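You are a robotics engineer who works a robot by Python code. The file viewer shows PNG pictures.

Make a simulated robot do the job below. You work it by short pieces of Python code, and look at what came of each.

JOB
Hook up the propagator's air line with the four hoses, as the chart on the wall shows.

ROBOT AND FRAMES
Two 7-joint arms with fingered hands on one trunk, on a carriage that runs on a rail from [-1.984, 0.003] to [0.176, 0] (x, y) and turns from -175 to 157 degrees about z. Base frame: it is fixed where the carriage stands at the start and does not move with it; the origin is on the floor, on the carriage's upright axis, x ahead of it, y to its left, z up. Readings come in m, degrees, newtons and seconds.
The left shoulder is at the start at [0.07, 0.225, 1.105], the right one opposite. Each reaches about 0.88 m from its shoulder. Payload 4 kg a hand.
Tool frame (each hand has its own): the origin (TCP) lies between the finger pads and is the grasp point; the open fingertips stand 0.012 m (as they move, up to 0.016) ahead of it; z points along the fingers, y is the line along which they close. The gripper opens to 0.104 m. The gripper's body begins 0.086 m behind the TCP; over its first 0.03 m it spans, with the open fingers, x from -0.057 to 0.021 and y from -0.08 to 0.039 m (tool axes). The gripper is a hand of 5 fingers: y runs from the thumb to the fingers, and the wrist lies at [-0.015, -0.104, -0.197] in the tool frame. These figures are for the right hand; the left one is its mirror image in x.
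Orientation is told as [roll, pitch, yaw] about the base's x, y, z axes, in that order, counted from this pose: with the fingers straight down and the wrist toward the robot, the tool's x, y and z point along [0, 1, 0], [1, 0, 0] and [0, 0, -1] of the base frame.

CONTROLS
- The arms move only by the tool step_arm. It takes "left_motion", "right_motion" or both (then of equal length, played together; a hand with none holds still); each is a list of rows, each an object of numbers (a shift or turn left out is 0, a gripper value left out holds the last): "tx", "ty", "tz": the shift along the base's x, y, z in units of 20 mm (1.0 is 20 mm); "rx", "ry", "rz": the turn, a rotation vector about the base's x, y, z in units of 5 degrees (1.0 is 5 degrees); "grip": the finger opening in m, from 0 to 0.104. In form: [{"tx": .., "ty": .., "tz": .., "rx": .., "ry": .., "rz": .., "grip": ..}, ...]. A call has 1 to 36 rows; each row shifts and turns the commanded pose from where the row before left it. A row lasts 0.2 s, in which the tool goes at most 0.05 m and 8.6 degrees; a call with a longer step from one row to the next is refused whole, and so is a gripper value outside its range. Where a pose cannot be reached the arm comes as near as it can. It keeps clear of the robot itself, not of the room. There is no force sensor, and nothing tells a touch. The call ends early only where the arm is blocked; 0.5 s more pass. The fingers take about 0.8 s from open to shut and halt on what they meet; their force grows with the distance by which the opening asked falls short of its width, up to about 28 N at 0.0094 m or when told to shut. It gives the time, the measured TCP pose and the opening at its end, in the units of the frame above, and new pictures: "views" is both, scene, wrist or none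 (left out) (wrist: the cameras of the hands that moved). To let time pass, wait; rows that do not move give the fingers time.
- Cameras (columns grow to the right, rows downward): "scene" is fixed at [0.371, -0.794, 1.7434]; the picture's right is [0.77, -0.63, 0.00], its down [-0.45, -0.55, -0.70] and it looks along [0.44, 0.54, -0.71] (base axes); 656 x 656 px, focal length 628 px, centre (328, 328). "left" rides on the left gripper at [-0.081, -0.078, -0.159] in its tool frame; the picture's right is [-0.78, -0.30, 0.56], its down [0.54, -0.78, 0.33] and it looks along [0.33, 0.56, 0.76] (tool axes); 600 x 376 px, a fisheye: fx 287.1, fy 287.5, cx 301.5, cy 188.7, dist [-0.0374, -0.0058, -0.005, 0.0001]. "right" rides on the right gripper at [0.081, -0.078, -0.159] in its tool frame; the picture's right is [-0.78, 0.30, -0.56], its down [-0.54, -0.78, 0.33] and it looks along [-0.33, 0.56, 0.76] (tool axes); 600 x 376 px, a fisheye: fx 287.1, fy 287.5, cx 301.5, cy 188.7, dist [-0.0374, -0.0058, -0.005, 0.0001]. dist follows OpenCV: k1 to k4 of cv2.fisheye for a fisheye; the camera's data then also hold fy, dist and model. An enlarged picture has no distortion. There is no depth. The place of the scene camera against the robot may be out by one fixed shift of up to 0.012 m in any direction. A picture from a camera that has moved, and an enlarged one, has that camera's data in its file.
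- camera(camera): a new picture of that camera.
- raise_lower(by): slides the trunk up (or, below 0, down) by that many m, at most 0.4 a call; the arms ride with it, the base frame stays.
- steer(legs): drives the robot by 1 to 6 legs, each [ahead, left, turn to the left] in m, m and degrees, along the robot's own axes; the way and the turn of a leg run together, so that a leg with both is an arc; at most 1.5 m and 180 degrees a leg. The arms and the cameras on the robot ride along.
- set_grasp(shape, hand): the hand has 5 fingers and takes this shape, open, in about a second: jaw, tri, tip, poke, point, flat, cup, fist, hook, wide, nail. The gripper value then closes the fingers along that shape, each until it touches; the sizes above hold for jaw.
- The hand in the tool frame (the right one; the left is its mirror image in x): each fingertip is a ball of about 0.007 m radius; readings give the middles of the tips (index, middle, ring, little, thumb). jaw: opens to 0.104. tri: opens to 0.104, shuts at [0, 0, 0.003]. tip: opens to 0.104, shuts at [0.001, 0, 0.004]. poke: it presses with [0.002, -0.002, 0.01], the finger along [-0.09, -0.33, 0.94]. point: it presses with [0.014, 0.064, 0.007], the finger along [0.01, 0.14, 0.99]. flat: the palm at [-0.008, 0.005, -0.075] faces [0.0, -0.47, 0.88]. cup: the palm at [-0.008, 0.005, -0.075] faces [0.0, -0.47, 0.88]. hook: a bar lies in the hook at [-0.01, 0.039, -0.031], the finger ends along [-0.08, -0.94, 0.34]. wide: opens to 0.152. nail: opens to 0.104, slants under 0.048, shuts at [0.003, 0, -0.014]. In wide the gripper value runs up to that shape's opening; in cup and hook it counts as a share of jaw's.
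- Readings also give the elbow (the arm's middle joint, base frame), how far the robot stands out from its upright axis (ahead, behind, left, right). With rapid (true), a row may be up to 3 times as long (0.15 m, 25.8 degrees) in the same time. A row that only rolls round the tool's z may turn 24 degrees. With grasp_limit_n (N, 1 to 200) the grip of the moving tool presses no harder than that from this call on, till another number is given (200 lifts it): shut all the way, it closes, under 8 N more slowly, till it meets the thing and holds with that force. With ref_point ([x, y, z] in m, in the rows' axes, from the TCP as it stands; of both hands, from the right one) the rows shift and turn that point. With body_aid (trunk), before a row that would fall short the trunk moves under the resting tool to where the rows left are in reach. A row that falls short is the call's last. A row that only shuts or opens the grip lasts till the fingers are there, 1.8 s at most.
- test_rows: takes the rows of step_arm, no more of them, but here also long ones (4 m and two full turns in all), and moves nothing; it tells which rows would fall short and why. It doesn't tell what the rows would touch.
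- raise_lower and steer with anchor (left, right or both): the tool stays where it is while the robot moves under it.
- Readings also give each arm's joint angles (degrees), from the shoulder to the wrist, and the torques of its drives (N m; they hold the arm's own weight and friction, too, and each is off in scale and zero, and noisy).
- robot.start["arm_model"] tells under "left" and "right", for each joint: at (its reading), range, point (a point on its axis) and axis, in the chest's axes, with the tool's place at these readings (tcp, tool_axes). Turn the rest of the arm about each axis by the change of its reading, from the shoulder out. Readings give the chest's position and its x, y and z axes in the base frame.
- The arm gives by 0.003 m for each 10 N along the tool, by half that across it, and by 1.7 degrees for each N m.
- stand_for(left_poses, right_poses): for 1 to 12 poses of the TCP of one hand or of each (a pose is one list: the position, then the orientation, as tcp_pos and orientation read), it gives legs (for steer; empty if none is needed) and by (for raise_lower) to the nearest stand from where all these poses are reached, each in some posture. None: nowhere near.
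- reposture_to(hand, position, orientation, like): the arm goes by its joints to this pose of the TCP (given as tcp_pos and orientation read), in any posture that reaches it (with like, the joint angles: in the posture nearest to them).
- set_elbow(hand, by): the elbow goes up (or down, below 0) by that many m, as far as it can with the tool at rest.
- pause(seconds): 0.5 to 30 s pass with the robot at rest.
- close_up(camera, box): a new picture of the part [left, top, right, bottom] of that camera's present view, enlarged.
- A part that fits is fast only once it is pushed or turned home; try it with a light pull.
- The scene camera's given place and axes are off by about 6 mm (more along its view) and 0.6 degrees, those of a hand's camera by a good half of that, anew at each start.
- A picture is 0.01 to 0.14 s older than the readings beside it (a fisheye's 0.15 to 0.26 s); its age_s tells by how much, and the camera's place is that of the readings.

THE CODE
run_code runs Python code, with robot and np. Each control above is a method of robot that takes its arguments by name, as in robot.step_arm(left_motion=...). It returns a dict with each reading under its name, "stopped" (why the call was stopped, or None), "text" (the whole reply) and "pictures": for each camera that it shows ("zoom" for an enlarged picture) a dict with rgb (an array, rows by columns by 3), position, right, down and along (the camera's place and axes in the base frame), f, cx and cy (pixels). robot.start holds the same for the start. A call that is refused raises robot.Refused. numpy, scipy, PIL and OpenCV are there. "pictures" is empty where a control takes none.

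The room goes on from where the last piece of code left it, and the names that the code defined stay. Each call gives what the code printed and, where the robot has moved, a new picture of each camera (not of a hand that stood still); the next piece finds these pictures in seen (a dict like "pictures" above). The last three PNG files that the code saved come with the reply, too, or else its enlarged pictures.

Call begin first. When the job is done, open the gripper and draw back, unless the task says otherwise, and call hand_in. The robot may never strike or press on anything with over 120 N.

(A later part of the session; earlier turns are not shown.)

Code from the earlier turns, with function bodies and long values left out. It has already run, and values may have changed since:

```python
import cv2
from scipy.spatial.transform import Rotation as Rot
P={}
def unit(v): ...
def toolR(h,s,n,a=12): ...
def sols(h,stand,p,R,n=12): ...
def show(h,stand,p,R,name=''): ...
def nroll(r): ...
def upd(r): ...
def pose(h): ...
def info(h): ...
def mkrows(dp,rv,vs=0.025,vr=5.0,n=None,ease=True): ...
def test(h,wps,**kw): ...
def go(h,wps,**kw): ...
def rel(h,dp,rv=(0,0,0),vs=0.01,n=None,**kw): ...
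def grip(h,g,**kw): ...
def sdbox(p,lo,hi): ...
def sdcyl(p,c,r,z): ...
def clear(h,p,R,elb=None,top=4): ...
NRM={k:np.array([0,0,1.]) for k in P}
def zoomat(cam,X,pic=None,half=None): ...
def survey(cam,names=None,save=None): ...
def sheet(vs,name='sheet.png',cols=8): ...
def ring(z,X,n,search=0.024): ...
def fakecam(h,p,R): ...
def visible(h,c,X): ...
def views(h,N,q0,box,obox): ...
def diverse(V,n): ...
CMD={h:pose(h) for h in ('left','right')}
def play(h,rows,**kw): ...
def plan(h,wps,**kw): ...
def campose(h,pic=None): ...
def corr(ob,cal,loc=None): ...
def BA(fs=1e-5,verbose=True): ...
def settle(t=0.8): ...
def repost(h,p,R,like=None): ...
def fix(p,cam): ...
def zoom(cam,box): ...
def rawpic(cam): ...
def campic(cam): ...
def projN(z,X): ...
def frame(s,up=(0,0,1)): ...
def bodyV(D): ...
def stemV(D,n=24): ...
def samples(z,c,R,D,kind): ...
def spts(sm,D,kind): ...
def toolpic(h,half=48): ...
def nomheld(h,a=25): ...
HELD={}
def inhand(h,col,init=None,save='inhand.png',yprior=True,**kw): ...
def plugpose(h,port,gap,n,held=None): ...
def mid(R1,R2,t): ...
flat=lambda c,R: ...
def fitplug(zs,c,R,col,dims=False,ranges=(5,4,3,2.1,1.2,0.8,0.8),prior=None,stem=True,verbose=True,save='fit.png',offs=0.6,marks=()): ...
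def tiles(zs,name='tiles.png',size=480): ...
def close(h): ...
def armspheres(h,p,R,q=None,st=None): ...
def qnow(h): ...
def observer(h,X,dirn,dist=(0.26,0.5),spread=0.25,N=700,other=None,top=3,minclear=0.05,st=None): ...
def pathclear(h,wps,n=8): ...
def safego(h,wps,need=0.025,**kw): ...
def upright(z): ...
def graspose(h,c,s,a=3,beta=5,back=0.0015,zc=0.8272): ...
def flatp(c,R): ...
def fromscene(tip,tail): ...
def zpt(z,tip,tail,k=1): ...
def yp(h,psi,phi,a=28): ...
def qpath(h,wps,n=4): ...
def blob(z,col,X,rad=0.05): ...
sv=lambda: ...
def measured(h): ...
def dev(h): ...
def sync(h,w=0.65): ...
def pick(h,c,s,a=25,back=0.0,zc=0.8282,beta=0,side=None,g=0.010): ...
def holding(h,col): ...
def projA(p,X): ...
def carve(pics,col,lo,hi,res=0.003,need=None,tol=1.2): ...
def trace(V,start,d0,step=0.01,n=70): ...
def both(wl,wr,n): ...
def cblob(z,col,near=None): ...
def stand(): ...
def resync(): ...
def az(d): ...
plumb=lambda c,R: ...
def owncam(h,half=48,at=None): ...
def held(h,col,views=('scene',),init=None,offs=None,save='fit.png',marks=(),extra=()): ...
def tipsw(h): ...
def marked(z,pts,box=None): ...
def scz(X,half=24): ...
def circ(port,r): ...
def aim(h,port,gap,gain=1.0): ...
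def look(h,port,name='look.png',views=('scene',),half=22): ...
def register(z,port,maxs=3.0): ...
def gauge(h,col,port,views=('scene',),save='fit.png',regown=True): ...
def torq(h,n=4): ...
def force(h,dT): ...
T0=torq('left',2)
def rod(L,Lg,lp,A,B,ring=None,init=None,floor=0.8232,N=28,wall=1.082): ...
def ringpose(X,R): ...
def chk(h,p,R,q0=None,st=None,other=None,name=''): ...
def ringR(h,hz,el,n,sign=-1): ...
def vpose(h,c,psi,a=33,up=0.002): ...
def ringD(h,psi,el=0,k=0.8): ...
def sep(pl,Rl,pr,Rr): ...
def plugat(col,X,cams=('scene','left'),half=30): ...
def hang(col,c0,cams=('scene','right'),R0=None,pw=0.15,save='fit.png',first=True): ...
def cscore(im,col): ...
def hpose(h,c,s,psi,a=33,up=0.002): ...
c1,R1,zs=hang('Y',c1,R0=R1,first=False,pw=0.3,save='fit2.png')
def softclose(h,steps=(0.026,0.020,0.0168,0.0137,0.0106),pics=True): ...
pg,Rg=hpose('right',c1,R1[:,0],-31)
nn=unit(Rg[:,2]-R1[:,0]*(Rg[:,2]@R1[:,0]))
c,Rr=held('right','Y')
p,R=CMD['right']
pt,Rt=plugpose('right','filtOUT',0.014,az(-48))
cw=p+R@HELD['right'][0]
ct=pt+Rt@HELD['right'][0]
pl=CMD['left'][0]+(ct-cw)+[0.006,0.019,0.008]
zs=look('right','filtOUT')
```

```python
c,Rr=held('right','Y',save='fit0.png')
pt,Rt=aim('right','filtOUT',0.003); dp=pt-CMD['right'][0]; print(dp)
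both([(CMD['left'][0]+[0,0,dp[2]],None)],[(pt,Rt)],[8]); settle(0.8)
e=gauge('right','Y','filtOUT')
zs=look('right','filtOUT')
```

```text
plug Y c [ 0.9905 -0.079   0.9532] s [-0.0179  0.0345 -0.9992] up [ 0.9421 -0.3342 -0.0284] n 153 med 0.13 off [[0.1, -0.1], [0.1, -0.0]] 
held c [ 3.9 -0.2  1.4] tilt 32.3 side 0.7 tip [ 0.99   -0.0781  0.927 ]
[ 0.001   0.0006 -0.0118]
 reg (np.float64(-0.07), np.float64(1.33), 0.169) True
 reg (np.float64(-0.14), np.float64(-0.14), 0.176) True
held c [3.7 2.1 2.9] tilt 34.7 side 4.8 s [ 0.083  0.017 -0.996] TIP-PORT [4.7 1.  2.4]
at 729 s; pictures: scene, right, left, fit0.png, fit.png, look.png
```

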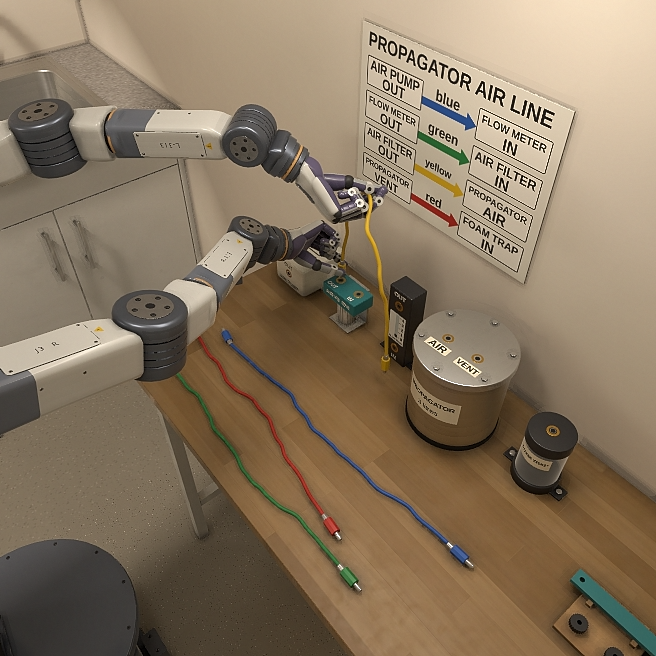

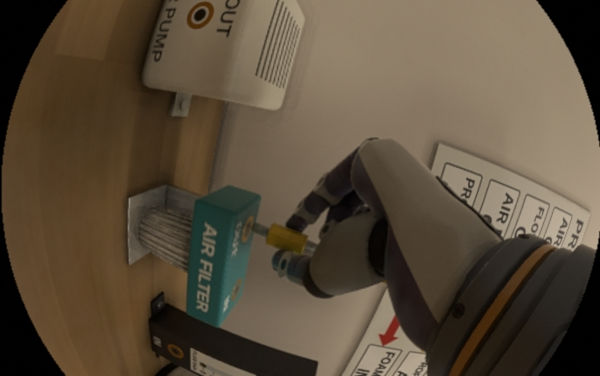

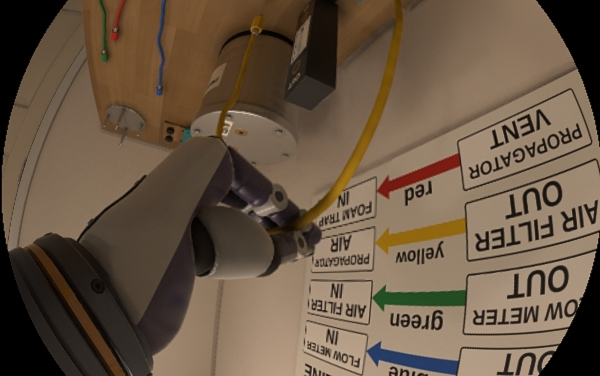

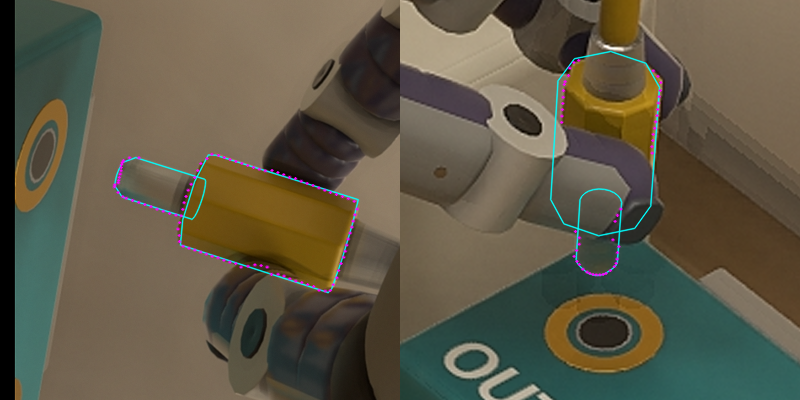

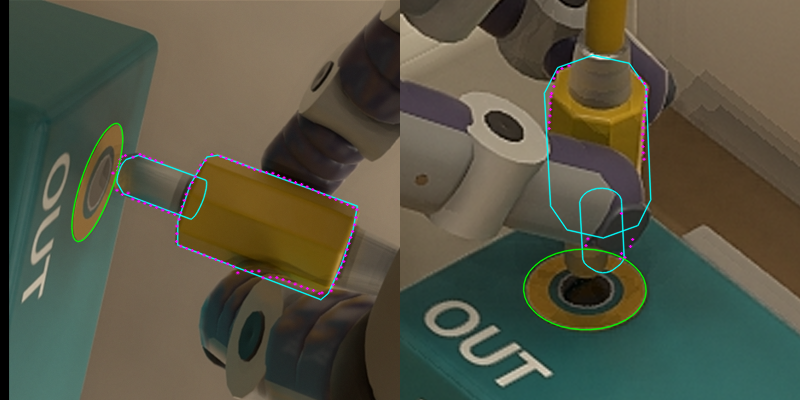

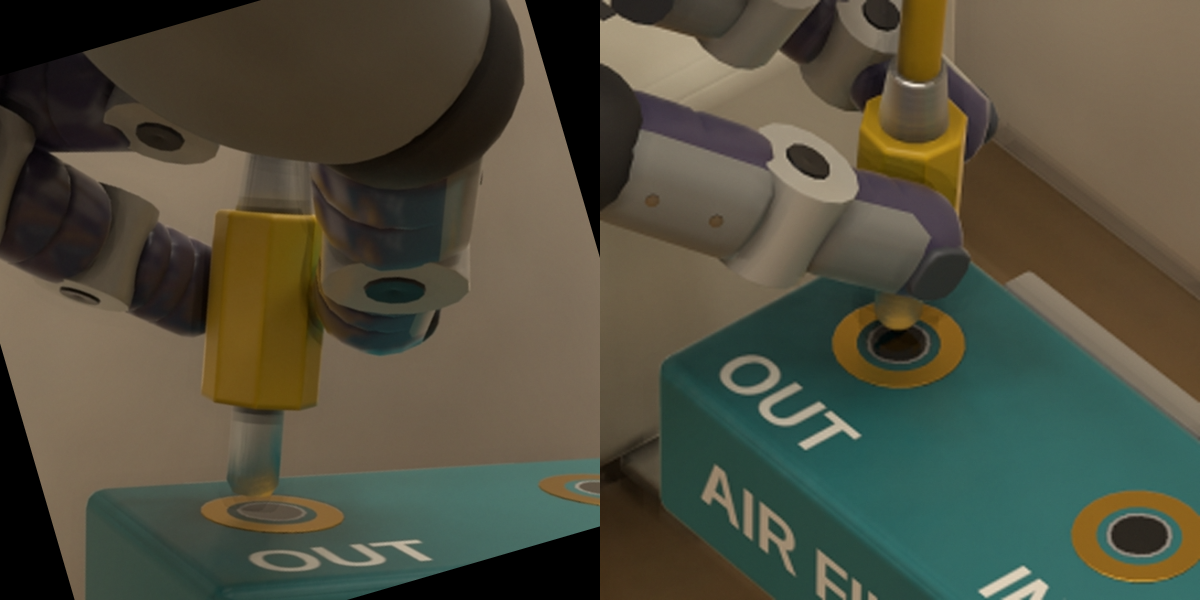

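```python
def turnabout(h,X,rv,dp=(0,0,0)):
    p,R=CMD[h]; Q=Rot.from_rotvec(np.radians(rv)).as_matrix(); return np.array(X)+Q@(p-X)+np.array(dp),Q@R
def upright(z):
    up=np.array([-(np.array(z['down'])[2]),np.array(z['right'])[2]]); ang=np.degrees(np.arctan2(up[1],up[0]))
    H=z['rgb'].shape[0]; d=dict(z); M=cv2.getRotationMatrix2D((H/2,H/2),ang,1); d['rgb']=cv2.warpAffine(z['rgb'],M,(H,H))
    c=M@np.array([z['cx'],z['cy'],1]); r,dn=np.array(z['right']),np.array(z['down'])
    d.update(cx=c[0],cy=c[1],right=M[0,0]*r+M[0,1]*dn,down=M[1,0]*r+M[1,1]*dn); return d
def look(h,port,name='look.png',views=('scene',),half=22,own=56):
    zs=[upright(owncam(h,own))]
    for v in views:
        X=P[port]+NRM[port]*0.012; zs.append(scz(X,half) if v=='scene' else upright(zoomat(v,X,half=half)))
    out=[]
    for z in zs:
        d=register(z,port); im=cv2.resize(z['rgb'],(600,600),interpolation=cv2.INTER_CUBIC); k=600/z['rgb'].shape[0]; print(' reg',np.round(d['reg'],2))
        T=lambda X:tuple(int(a) for a in np.round((projN(d,X)*k-0.5)*8))
        n=NRM[port]; e=unit(np.cross(n,P[port]-d['position']))
        for a,b,w in ((0,0.005,0.0034),(0.016,0.019,0.0078),(0.036,0.041,0.0078)):
            for sg in (-1,1): cv2.line(im,T(P[port]+n*a+e*w*sg),T(P[port]+n*b+e*w*sg),(255,0,255),1,cv2.LINE_AA,3)
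        for a in (0,0.003): cv2.circle(im,T(P[port]+n*a),10,(0,255,0),-1,cv2.LINE_AA,3)
        out.append(im); z['k']=k; z['cx'],z['cy']=d['cx'],d['cy']
    sheet(out,name,cols=len(out)); return zs
tipw=P['filtOUT']+[0.0017,0.002,0.003]
pt,Rt=turnabout('right',tipw,[-2.5,0,0],[-0.0017,-0.002,0])
both([(CMD['left'][0]+[0,0.006,0.002],None)],[(pt,Rt)],[5]); settle(0.8)
zs=look('right','filtOUT')
```

```text
reg [2.06 0.37 0.17]
 reg [0.03 0.1  0.17]
at 731 s; pictures: scene, left, look.png
```

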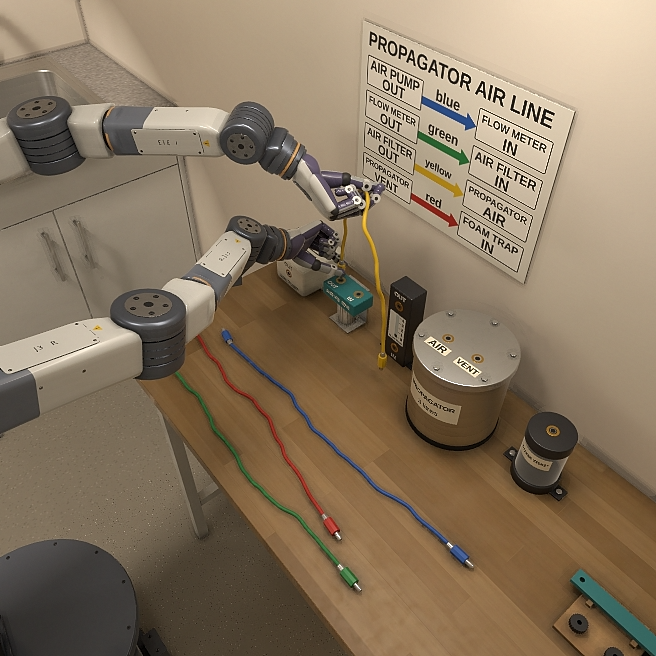

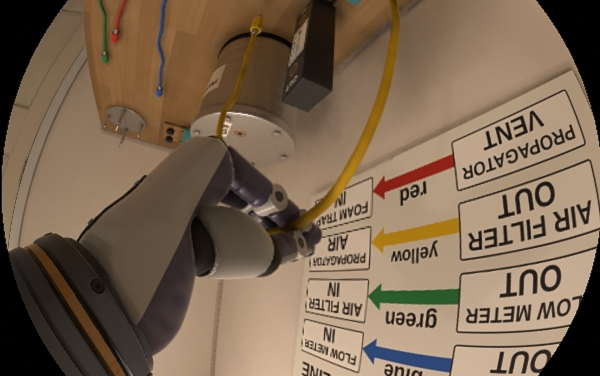

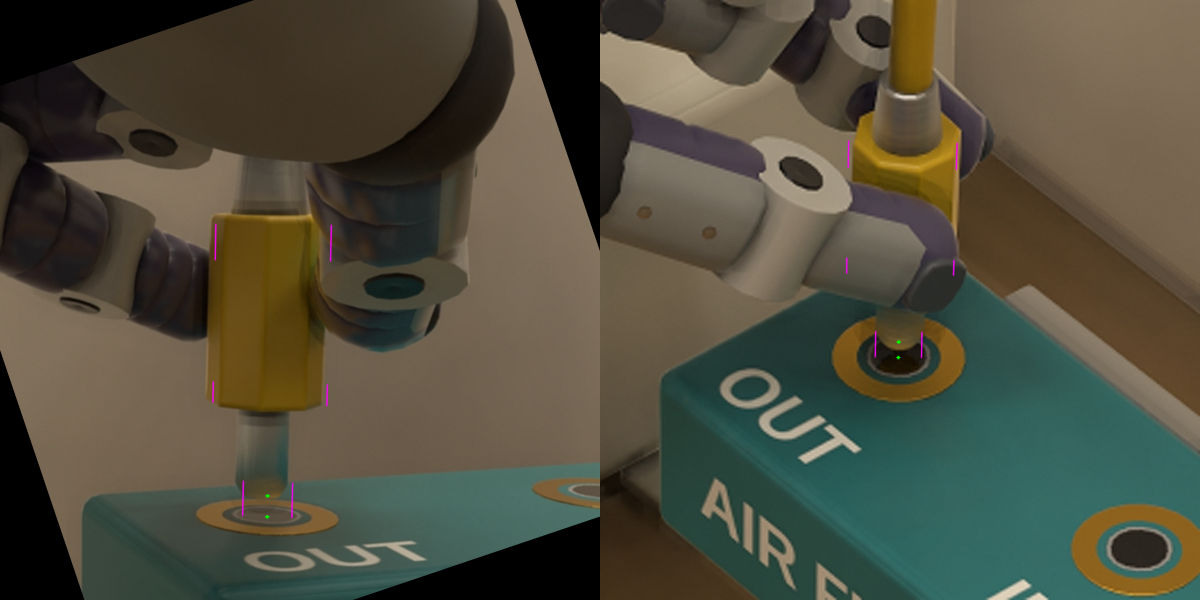

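```python
def push(h,d,o=None,n=None,do=None):
    d=np.array(d,float); k=n or int(max(2,np.ceil(np.linalg.norm(d)/0.0015)))
    if o is None: return rel(h,d,n=k)
    w={h:[(CMD[h][0]+d,None)],o:[(CMD[o][0]+(d if do is None else np.array(do)),None)]}
    return both(w['left'],w['right'],[k])
def frc(h): 
    F,res=force(h,torq(h,3)-T0); print('F',np.round(F,1),'res',np.round(np.abs(res).max(),2)); return F
rel('right',[-0.0006,-0.0006,0],n=2); settle(0.5)
push('right',[0,0,-0.001]); T0=torq('right')
push('right',[0,0,-0.008],'left'); settle(0.5); frc('right'); dev('right')
zs=look('right','filtOUT')
```

```text
F [-0.2 -0.1 -0.4] res 0.15
right dev [0.6 0.6 1.2] [ 0.09  0.06 -0.03]
 reg [0.85 0.5  0.15]
 reg [0.1  0.17 0.12]
at 739 s; pictures: scene, right, left, look.png
```

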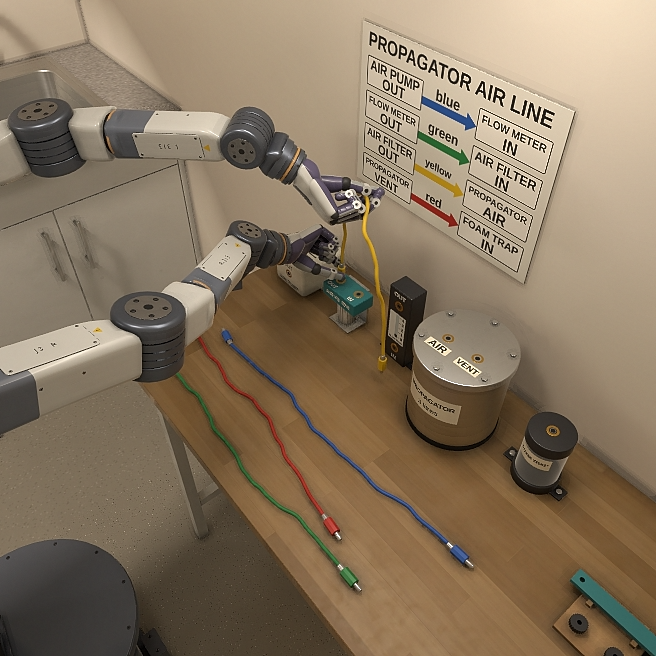

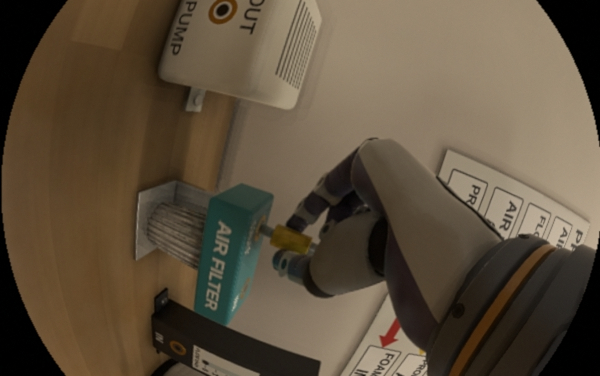

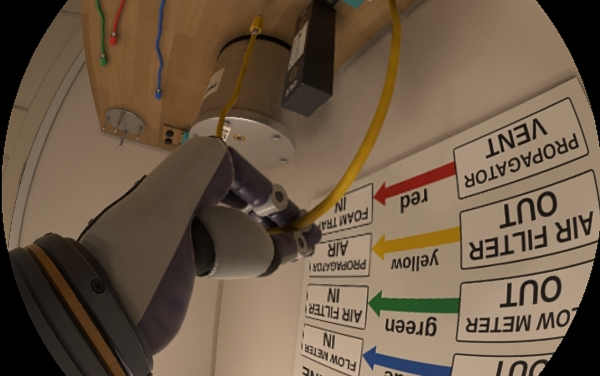

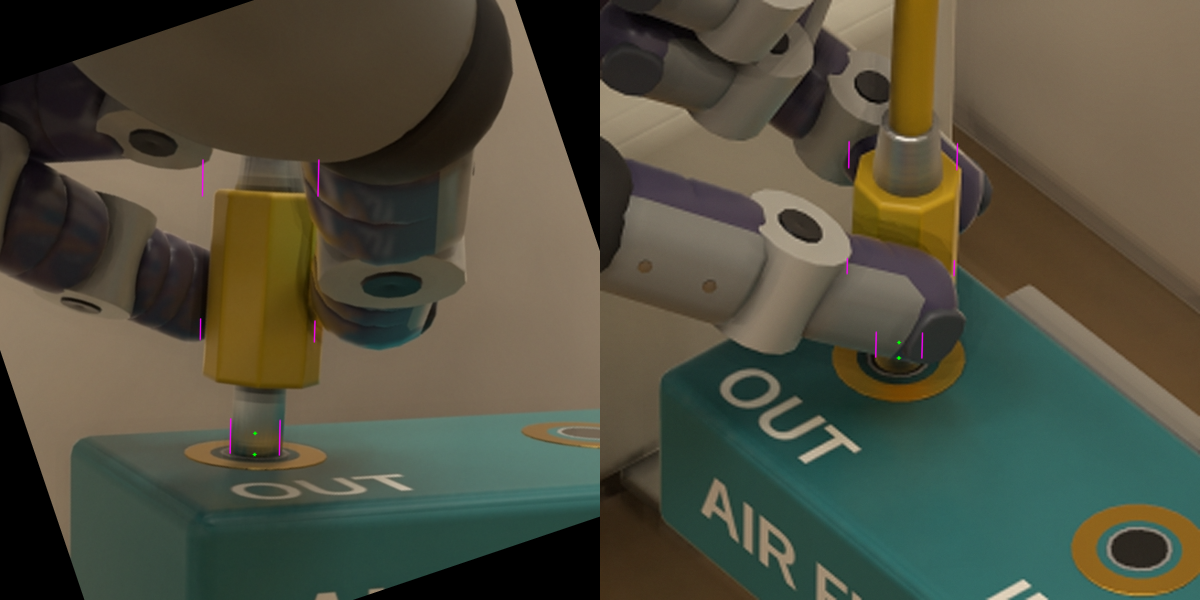

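```python
play('right',[{'grip':0.0145},{},{'grip':0.020},{},{}]); settle(0.6)
rel('right',np.array([0,0,0.0045])-az(-48)*0.0005+az(42)*0.0003,n=3); settle(0.5)
zs=softclose('right',(0.0168,0.0135,0.0103,0.007),pics=False); T0=torq('right')
zs=look('right','filtOUT',name='look0.png')
push('right',[0,0,-0.005],'left'); settle(0.5); frc('right'); dev('right')
zs=look('right','filtOUT')
```

```text
0.0168 0.0151 [0.0, 0.0151, 0.0035] [0.0001, -0.0152, 0.0028]
0.0135 0.0125 [0.0012, 0.0143, 0.0042] [0.0, -0.0151, 0.0029]
0.0103 0.0104 [0.0002, 0.0133, 0.0033] [0.0004, -0.0134, 0.0031]
0.007 0.0112 [0.0012, 0.0114, 0.0042] [0.0, -0.012, 0.0028]
 reg [1.   0.3  0.16]
 reg [0.1  0.23 0.15]
F [-1.2 -0.1 -2.3] res 0.23
right dev [ 0.1 -0.8  0.7] [0.11 0.05 0.05]
 reg [0.43 0.71 0.15]
 reg [0.1  0.17 0.12]
at 757 s; pictures: scene, left, look0.png, look.png
```

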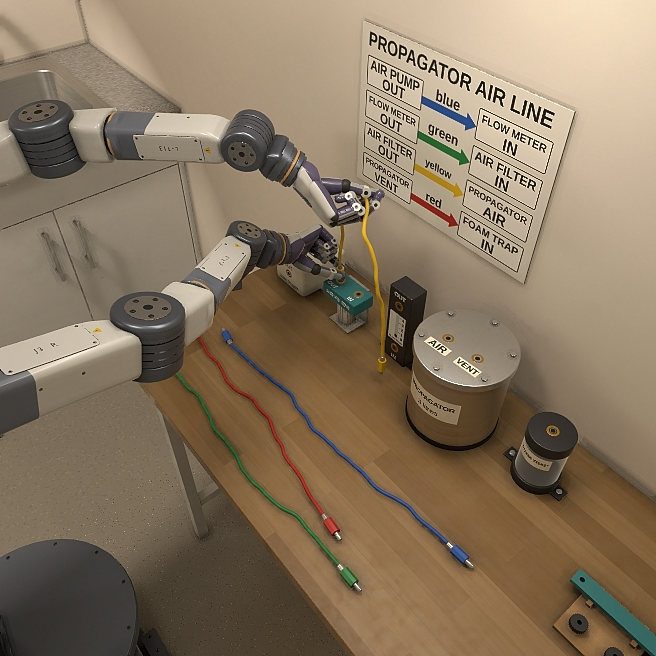

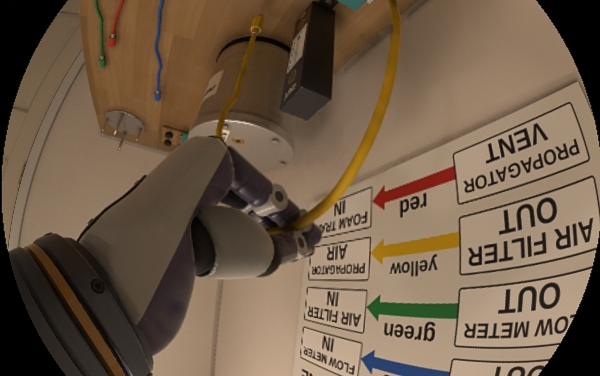

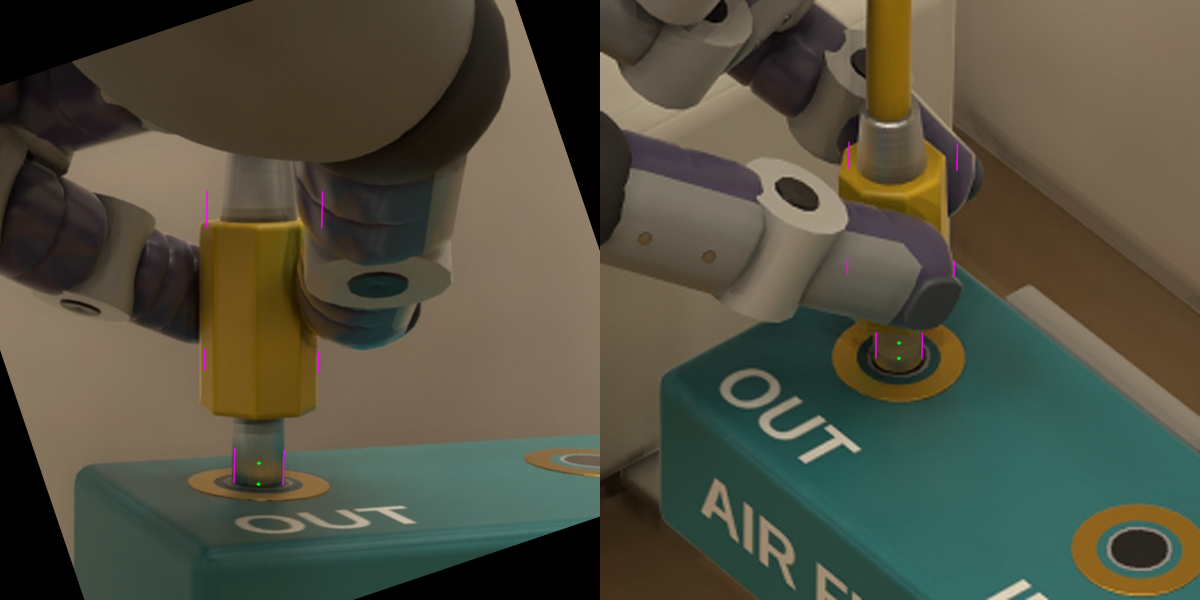

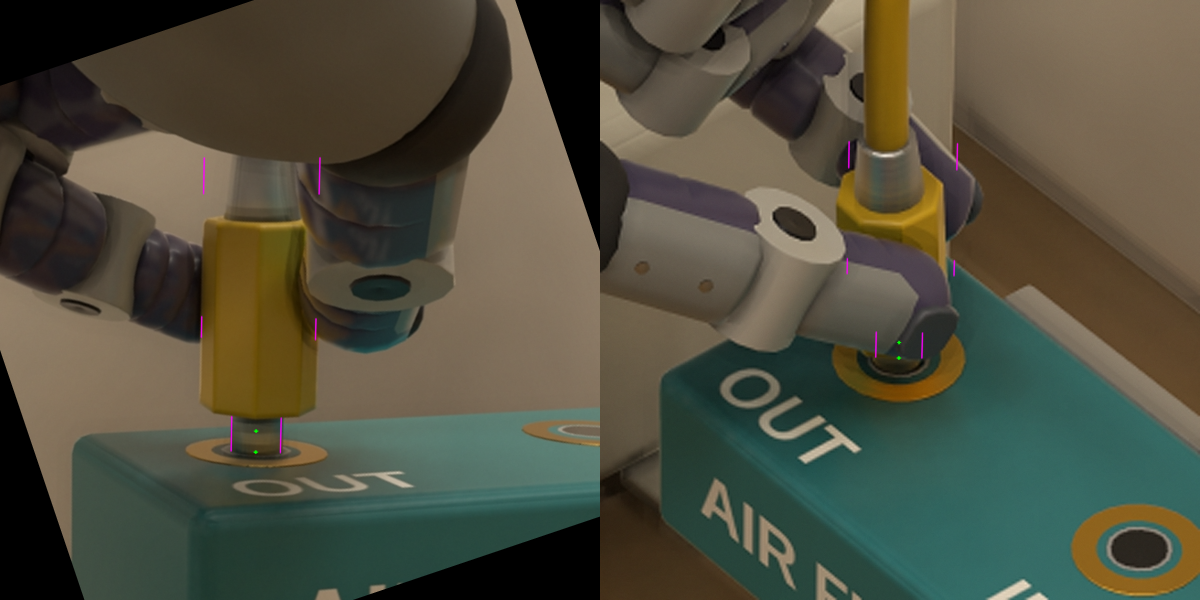

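```python
push('right',az(-40)*0.001+np.array([0,0,-0.005]),'left'); settle(0.5); frc('right'); dev('right')
zs=look('right','filtOUT',name='look0.png')
push('right',np.array([0,0,-0.004]),'left',do=[0,0,-0.001]); settle(0.5); frc('right'); dev('right')
zs=look('right','filtOUT')
```

```text
F [-1.4 -0.4 -5.8] res 0.22
right dev [-0.3  0.6  3.6] [ 0.04 -0.15  0.03]
 reg [ 2.98 -2.17  0.06]
 reg [0.1  0.17 0.11]
F [-1.5 -0.2 -9.6] res 0.31
right dev [0.4 0.3 5.6] [ 0.04 -0.29  0.03]
 reg [2.97 0.95 0.07]
 reg [0.1  0.17 0.1 ]
at 765 s; pictures: scene, right, left, look0.png, look.png
```

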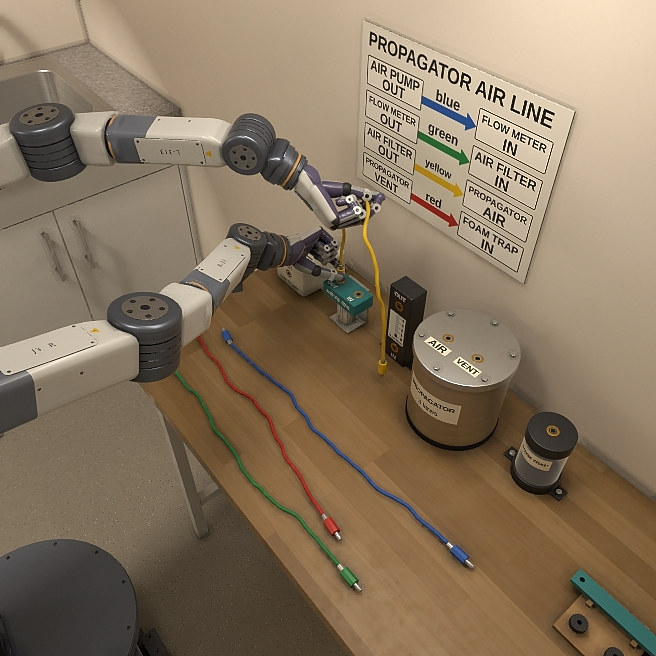

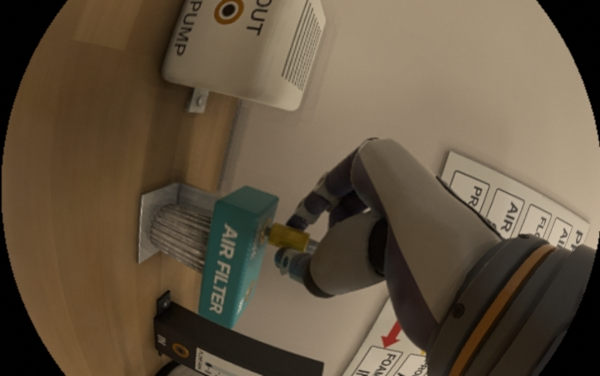

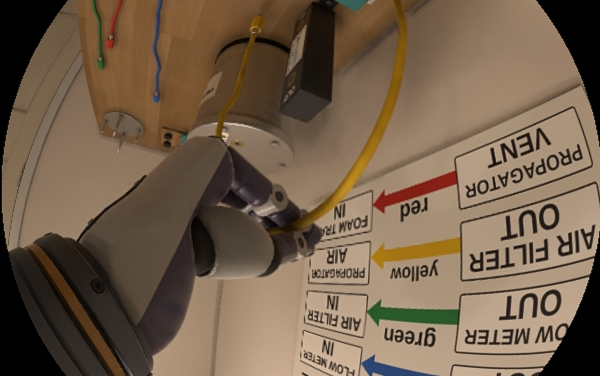

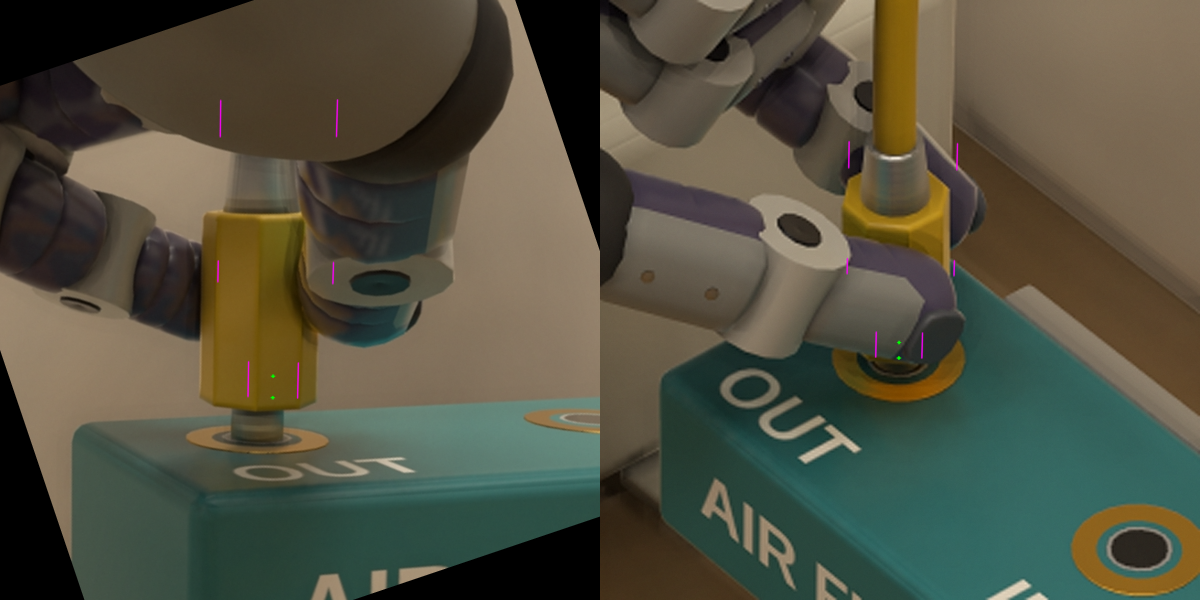

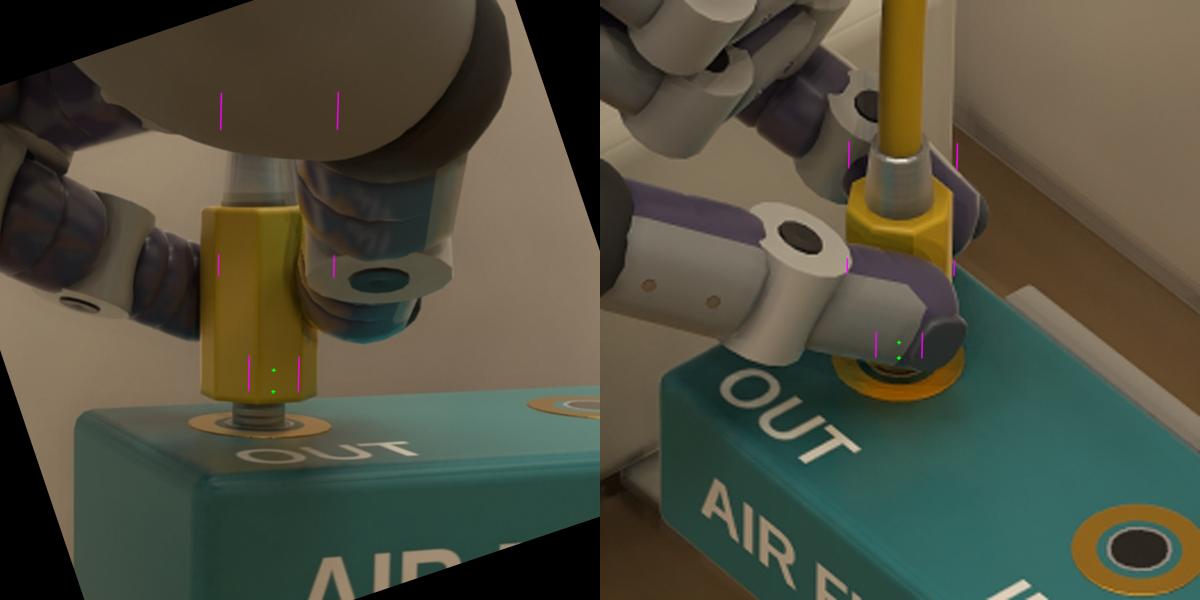

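```python
def look2(h,port,name='look.png'):
    tiles([upright(owncam(h,56)),scz(P[port]+NRM[port]*0.012,22)],name,size=520)
push('right',np.array([0,0,-0.004]),'left',do=[0,0,-0.002]); settle(0.5); frc('right'); dev('right')
look2('right','filtOUT')
```

```text
F [-3.1 -0.1 -9.2] res 0.42
right dev [-0.2 -0.2  5.2] [ 0.1  -0.22  0.02]
at 768 s; pictures: scene, right, look.png
```

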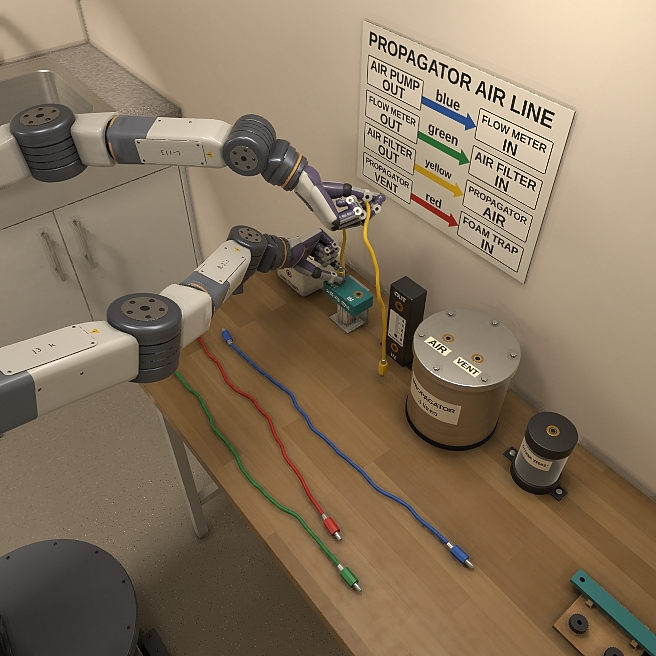

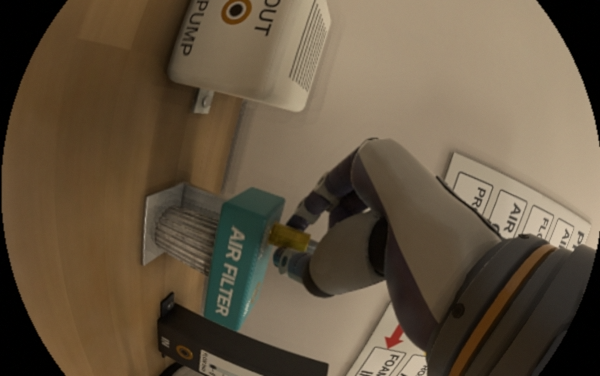

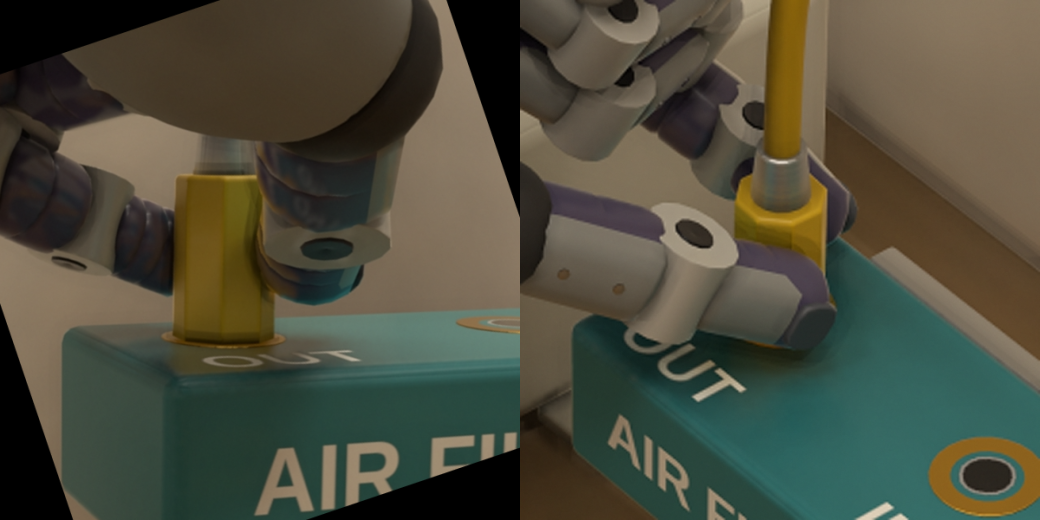

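```python
def finish(h,port,n,extra=0.002,back=0.012,away=0.07):
    d=NRM[port]
    push(h,-d*extra); settle(0.5); frc(h)
    push(h,d*(extra+back)); settle(0.5); F=frc(h); z1=upright(owncam(h,56))
    push(h,-d*0.004); play(h,[{'grip':0.012},{},{'grip':0.02},{},{'grip':0.032},{},{}]); settle(0.5); z2=upright(owncam(h,56))
    rel(h,-unit(n)*0.02+d*0.004,vs=0.006); rel(h,-unit(n)*(away-0.02)+d*0.015,vs=0.012); settle(0.6); sync(h)
    tiles([z1,z2,scz(P[port]+d*0.012,22)],size=500)
finish('right','filtOUT',az(-35),back=0.0105)
```

```text
F [ -2.9  -0.2 -10.4] res 0.45
F [-0.9 -0.1  8.2] res 0.29
right sync [1.9 0.4 0.4] [0.15 0.12 0.06]
at 783 s; pictures: scene, right, tiles.png
```

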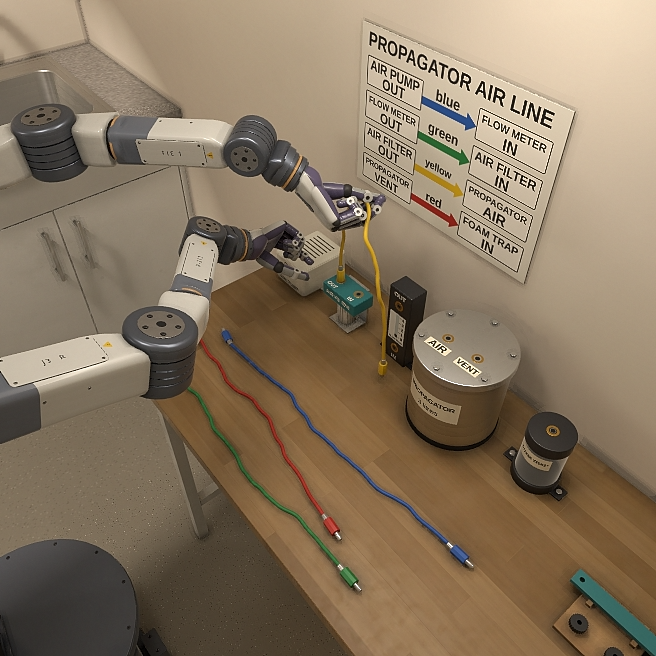

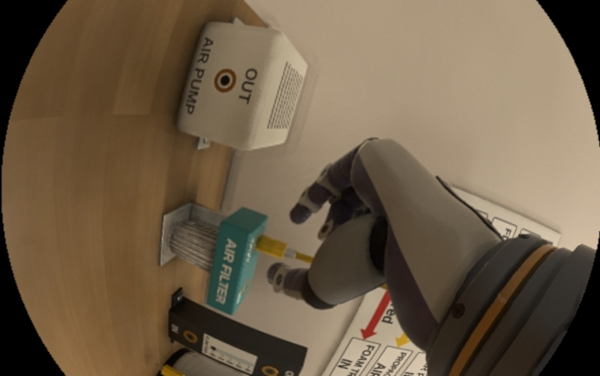

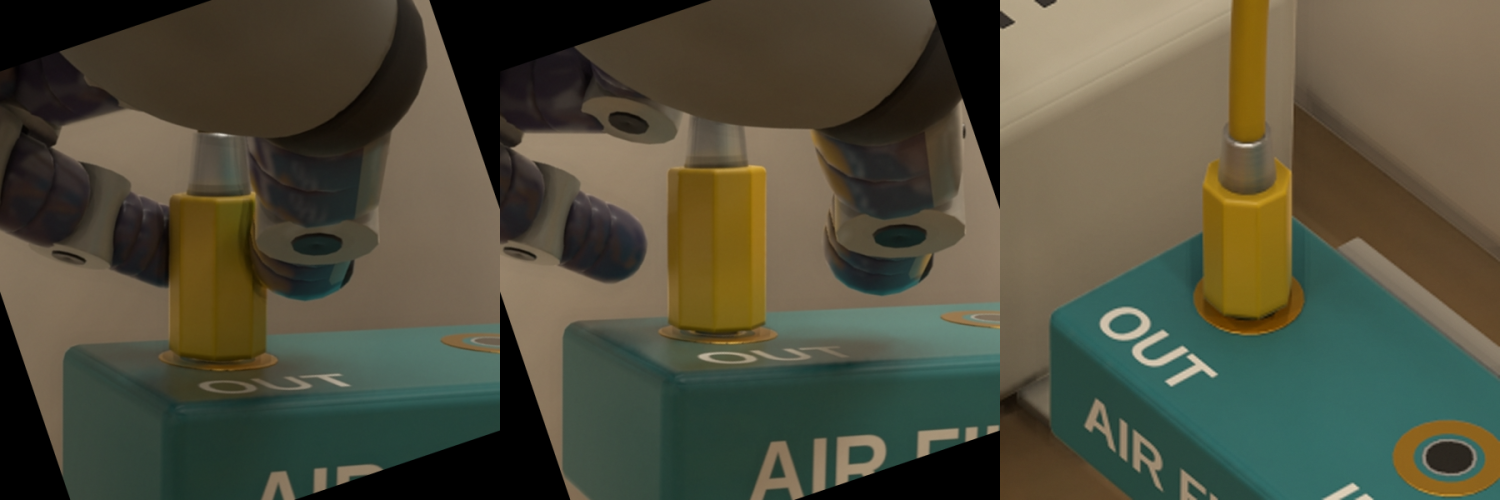

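```python
pg,Rg=vpose('right',P['filtOUT']+[0,0,0.013],-48,up=0.003); nn=az(-48); pg=pg+nn*0.001
safego('right',[(pg-nn*0.02+[0,0,0.004],Rg),(pg,Rg)],vs=0.008,need=0.005); settle(0.6); dev('right'); z0=upright(owncam('right',56))
softclose('right',(0.022,0.0168,0.0135,0.0103,0.007),pics=False); T0=torq('right')
push('right',[0,0,-0.008]); settle(0.5); frc('right'); z1=upright(owncam('right',56))
push('right',[0,0,0.005]); settle(0.5); frc('right')
play('right',[{'grip':0.012},{},{'grip':0.02},{},{'grip':0.032},{},{}]); settle(0.5); z2=upright(owncam('right',56))
rel('right',-nn*0.02+[0,0,0.006],vs=0.006); rel('right',-az(-25)*0.06+[0,0,0.02],vs=0.012); settle(0.6); sync('right')
tiles([z0,z1,z2,scz(P['filtOUT']+[0,0,0.012],22)],size=500)
```

```text
path ((0.0, 'tcp', 'filt'), 0.072, 0.0) reach
NOT MOVED
right dev [0.6 0.2 0.1] [0.06 0.05 0.02]
0.022 0.0219 [0.0001, 0.0175, 0.0036] [-0.0006, -0.0182, 0.0026]
0.0168 0.0157 [0.0012, 0.0155, 0.0042] [0.0, -0.0163, 0.0032]
0.0135 0.0105 [0.0012, 0.0135, 0.004] [0.001, -0.0151, 0.0028]
0.0103 0.0093 [0.0009, 0.0125, 0.0038] [0.0005, -0.0142, 0.0028]
0.007 0.0052 [0.0011, 0.0114, 0.0045] [0.0004, -0.012, 0.0035]
F [-0.1 -0.1 -0.1] res 0.02
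F [-0.1 -0.1 -0.1] res 0.02
right sync [-1.3 -0.7 -0.3] [0.06 0.03 0.02]
at 809 s; pictures: scene, right, tiles.png
```

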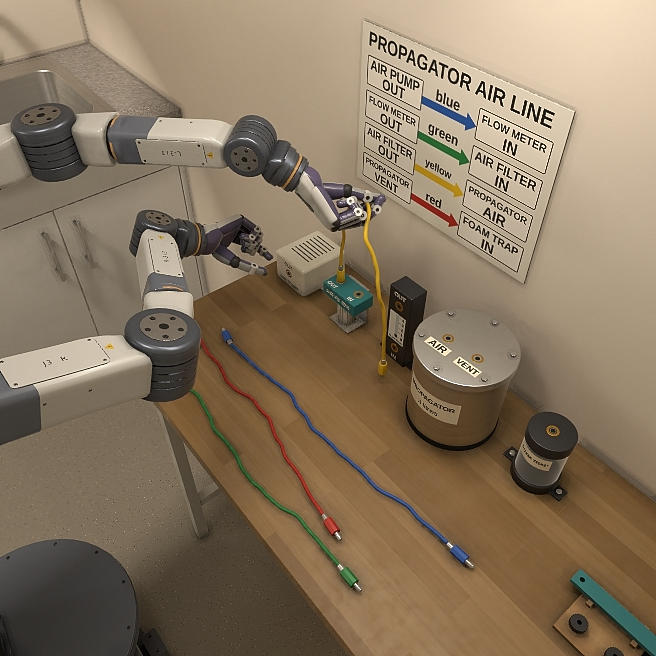

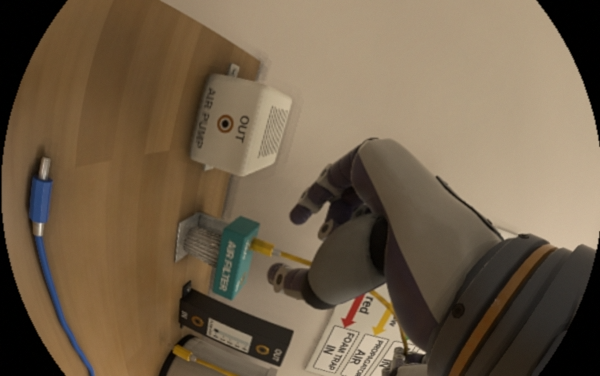

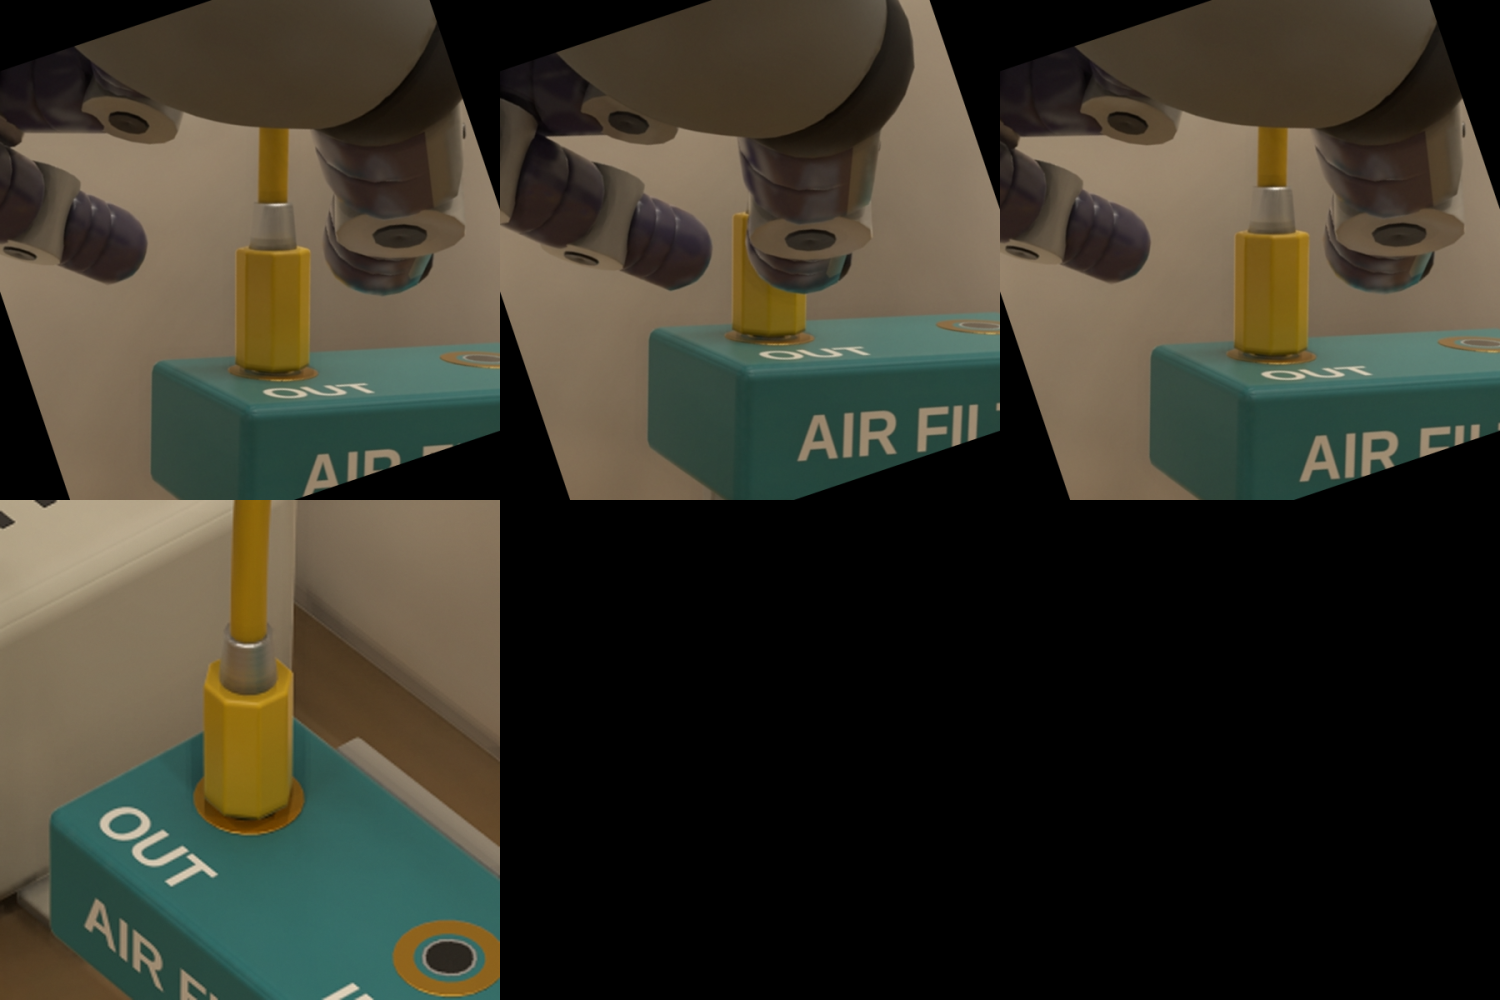

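```python
assert safego('right',[(pg-az(-35)*0.04+[0,0,0.012],Rg),(pg-nn*0.015+[0,0,0.002],Rg)],vs=0.012,need=0.001)
settle(0.6); sync('right'); go('right',[(pg,Rg)],vs=0.005); settle(0.6); dev('right'); z0=upright(owncam('right',56))
softclose('right',(0.022,0.0168,0.0135,0.0103,0.007),pics=False); T0=torq('right')
push('right',[0,0,-0.008]); settle(0.5); frc('right'); z1=upright(owncam('right',56))
push('right',[0,0,0.005]); settle(0.5); frc('right')
play('right',[{'grip':0.012},{},{'grip':0.02},{},{'grip':0.032},{},{}]); settle(0.5); z2=upright(owncam('right',56))
rel('right',-nn*0.02+[0,0,0.006],vs=0.006); rel('right',-az(-25)*0.06+[0,0,0.02],vs=0.012); settle(0.6); sync('right')
tiles([z0,z1,z2,scz(P['filtOUT']+[0,0,0.012],22)],size=500)
```

```text
path ((0.002, 'tcp', 'filt'), 0.049, 0.0) reach
right sync [-1.7  1.4 -0.5] [-0.37 -0.19  0.1 ]
right dev [-0.4  0.1  0.4] [ 0.28 -0.1  -0.05]
0.022 0.0225 [0.0004, 0.0184, 0.0042] [-0.0001, -0.0196, 0.0032]
0.0168 0.0133 [0.0014, 0.0144, 0.0035] [0.0001, -0.0153, 0.0025]
0.0135 0.0149 [0.0014, 0.0144, 0.0035] [0.0001, -0.0153, 0.0025]
0.0103 0.0122 [0.0016, 0.012, 0.0043] [-0.0002, -0.0129, 0.0031]
0.007 0.0108 [0.0016, 0.0109, 0.0044] [-0.0002, -0.0129, 0.0031]
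F [-0.3  0.4 -8.4] res 0.19
F [ 2.   0.7 -4.2] res 0.14
right sync [ 0.2 -1.6  1.7] [ 0.2  -0.09  0.03]
at 840 s; pictures: scene, right, tiles.png
```

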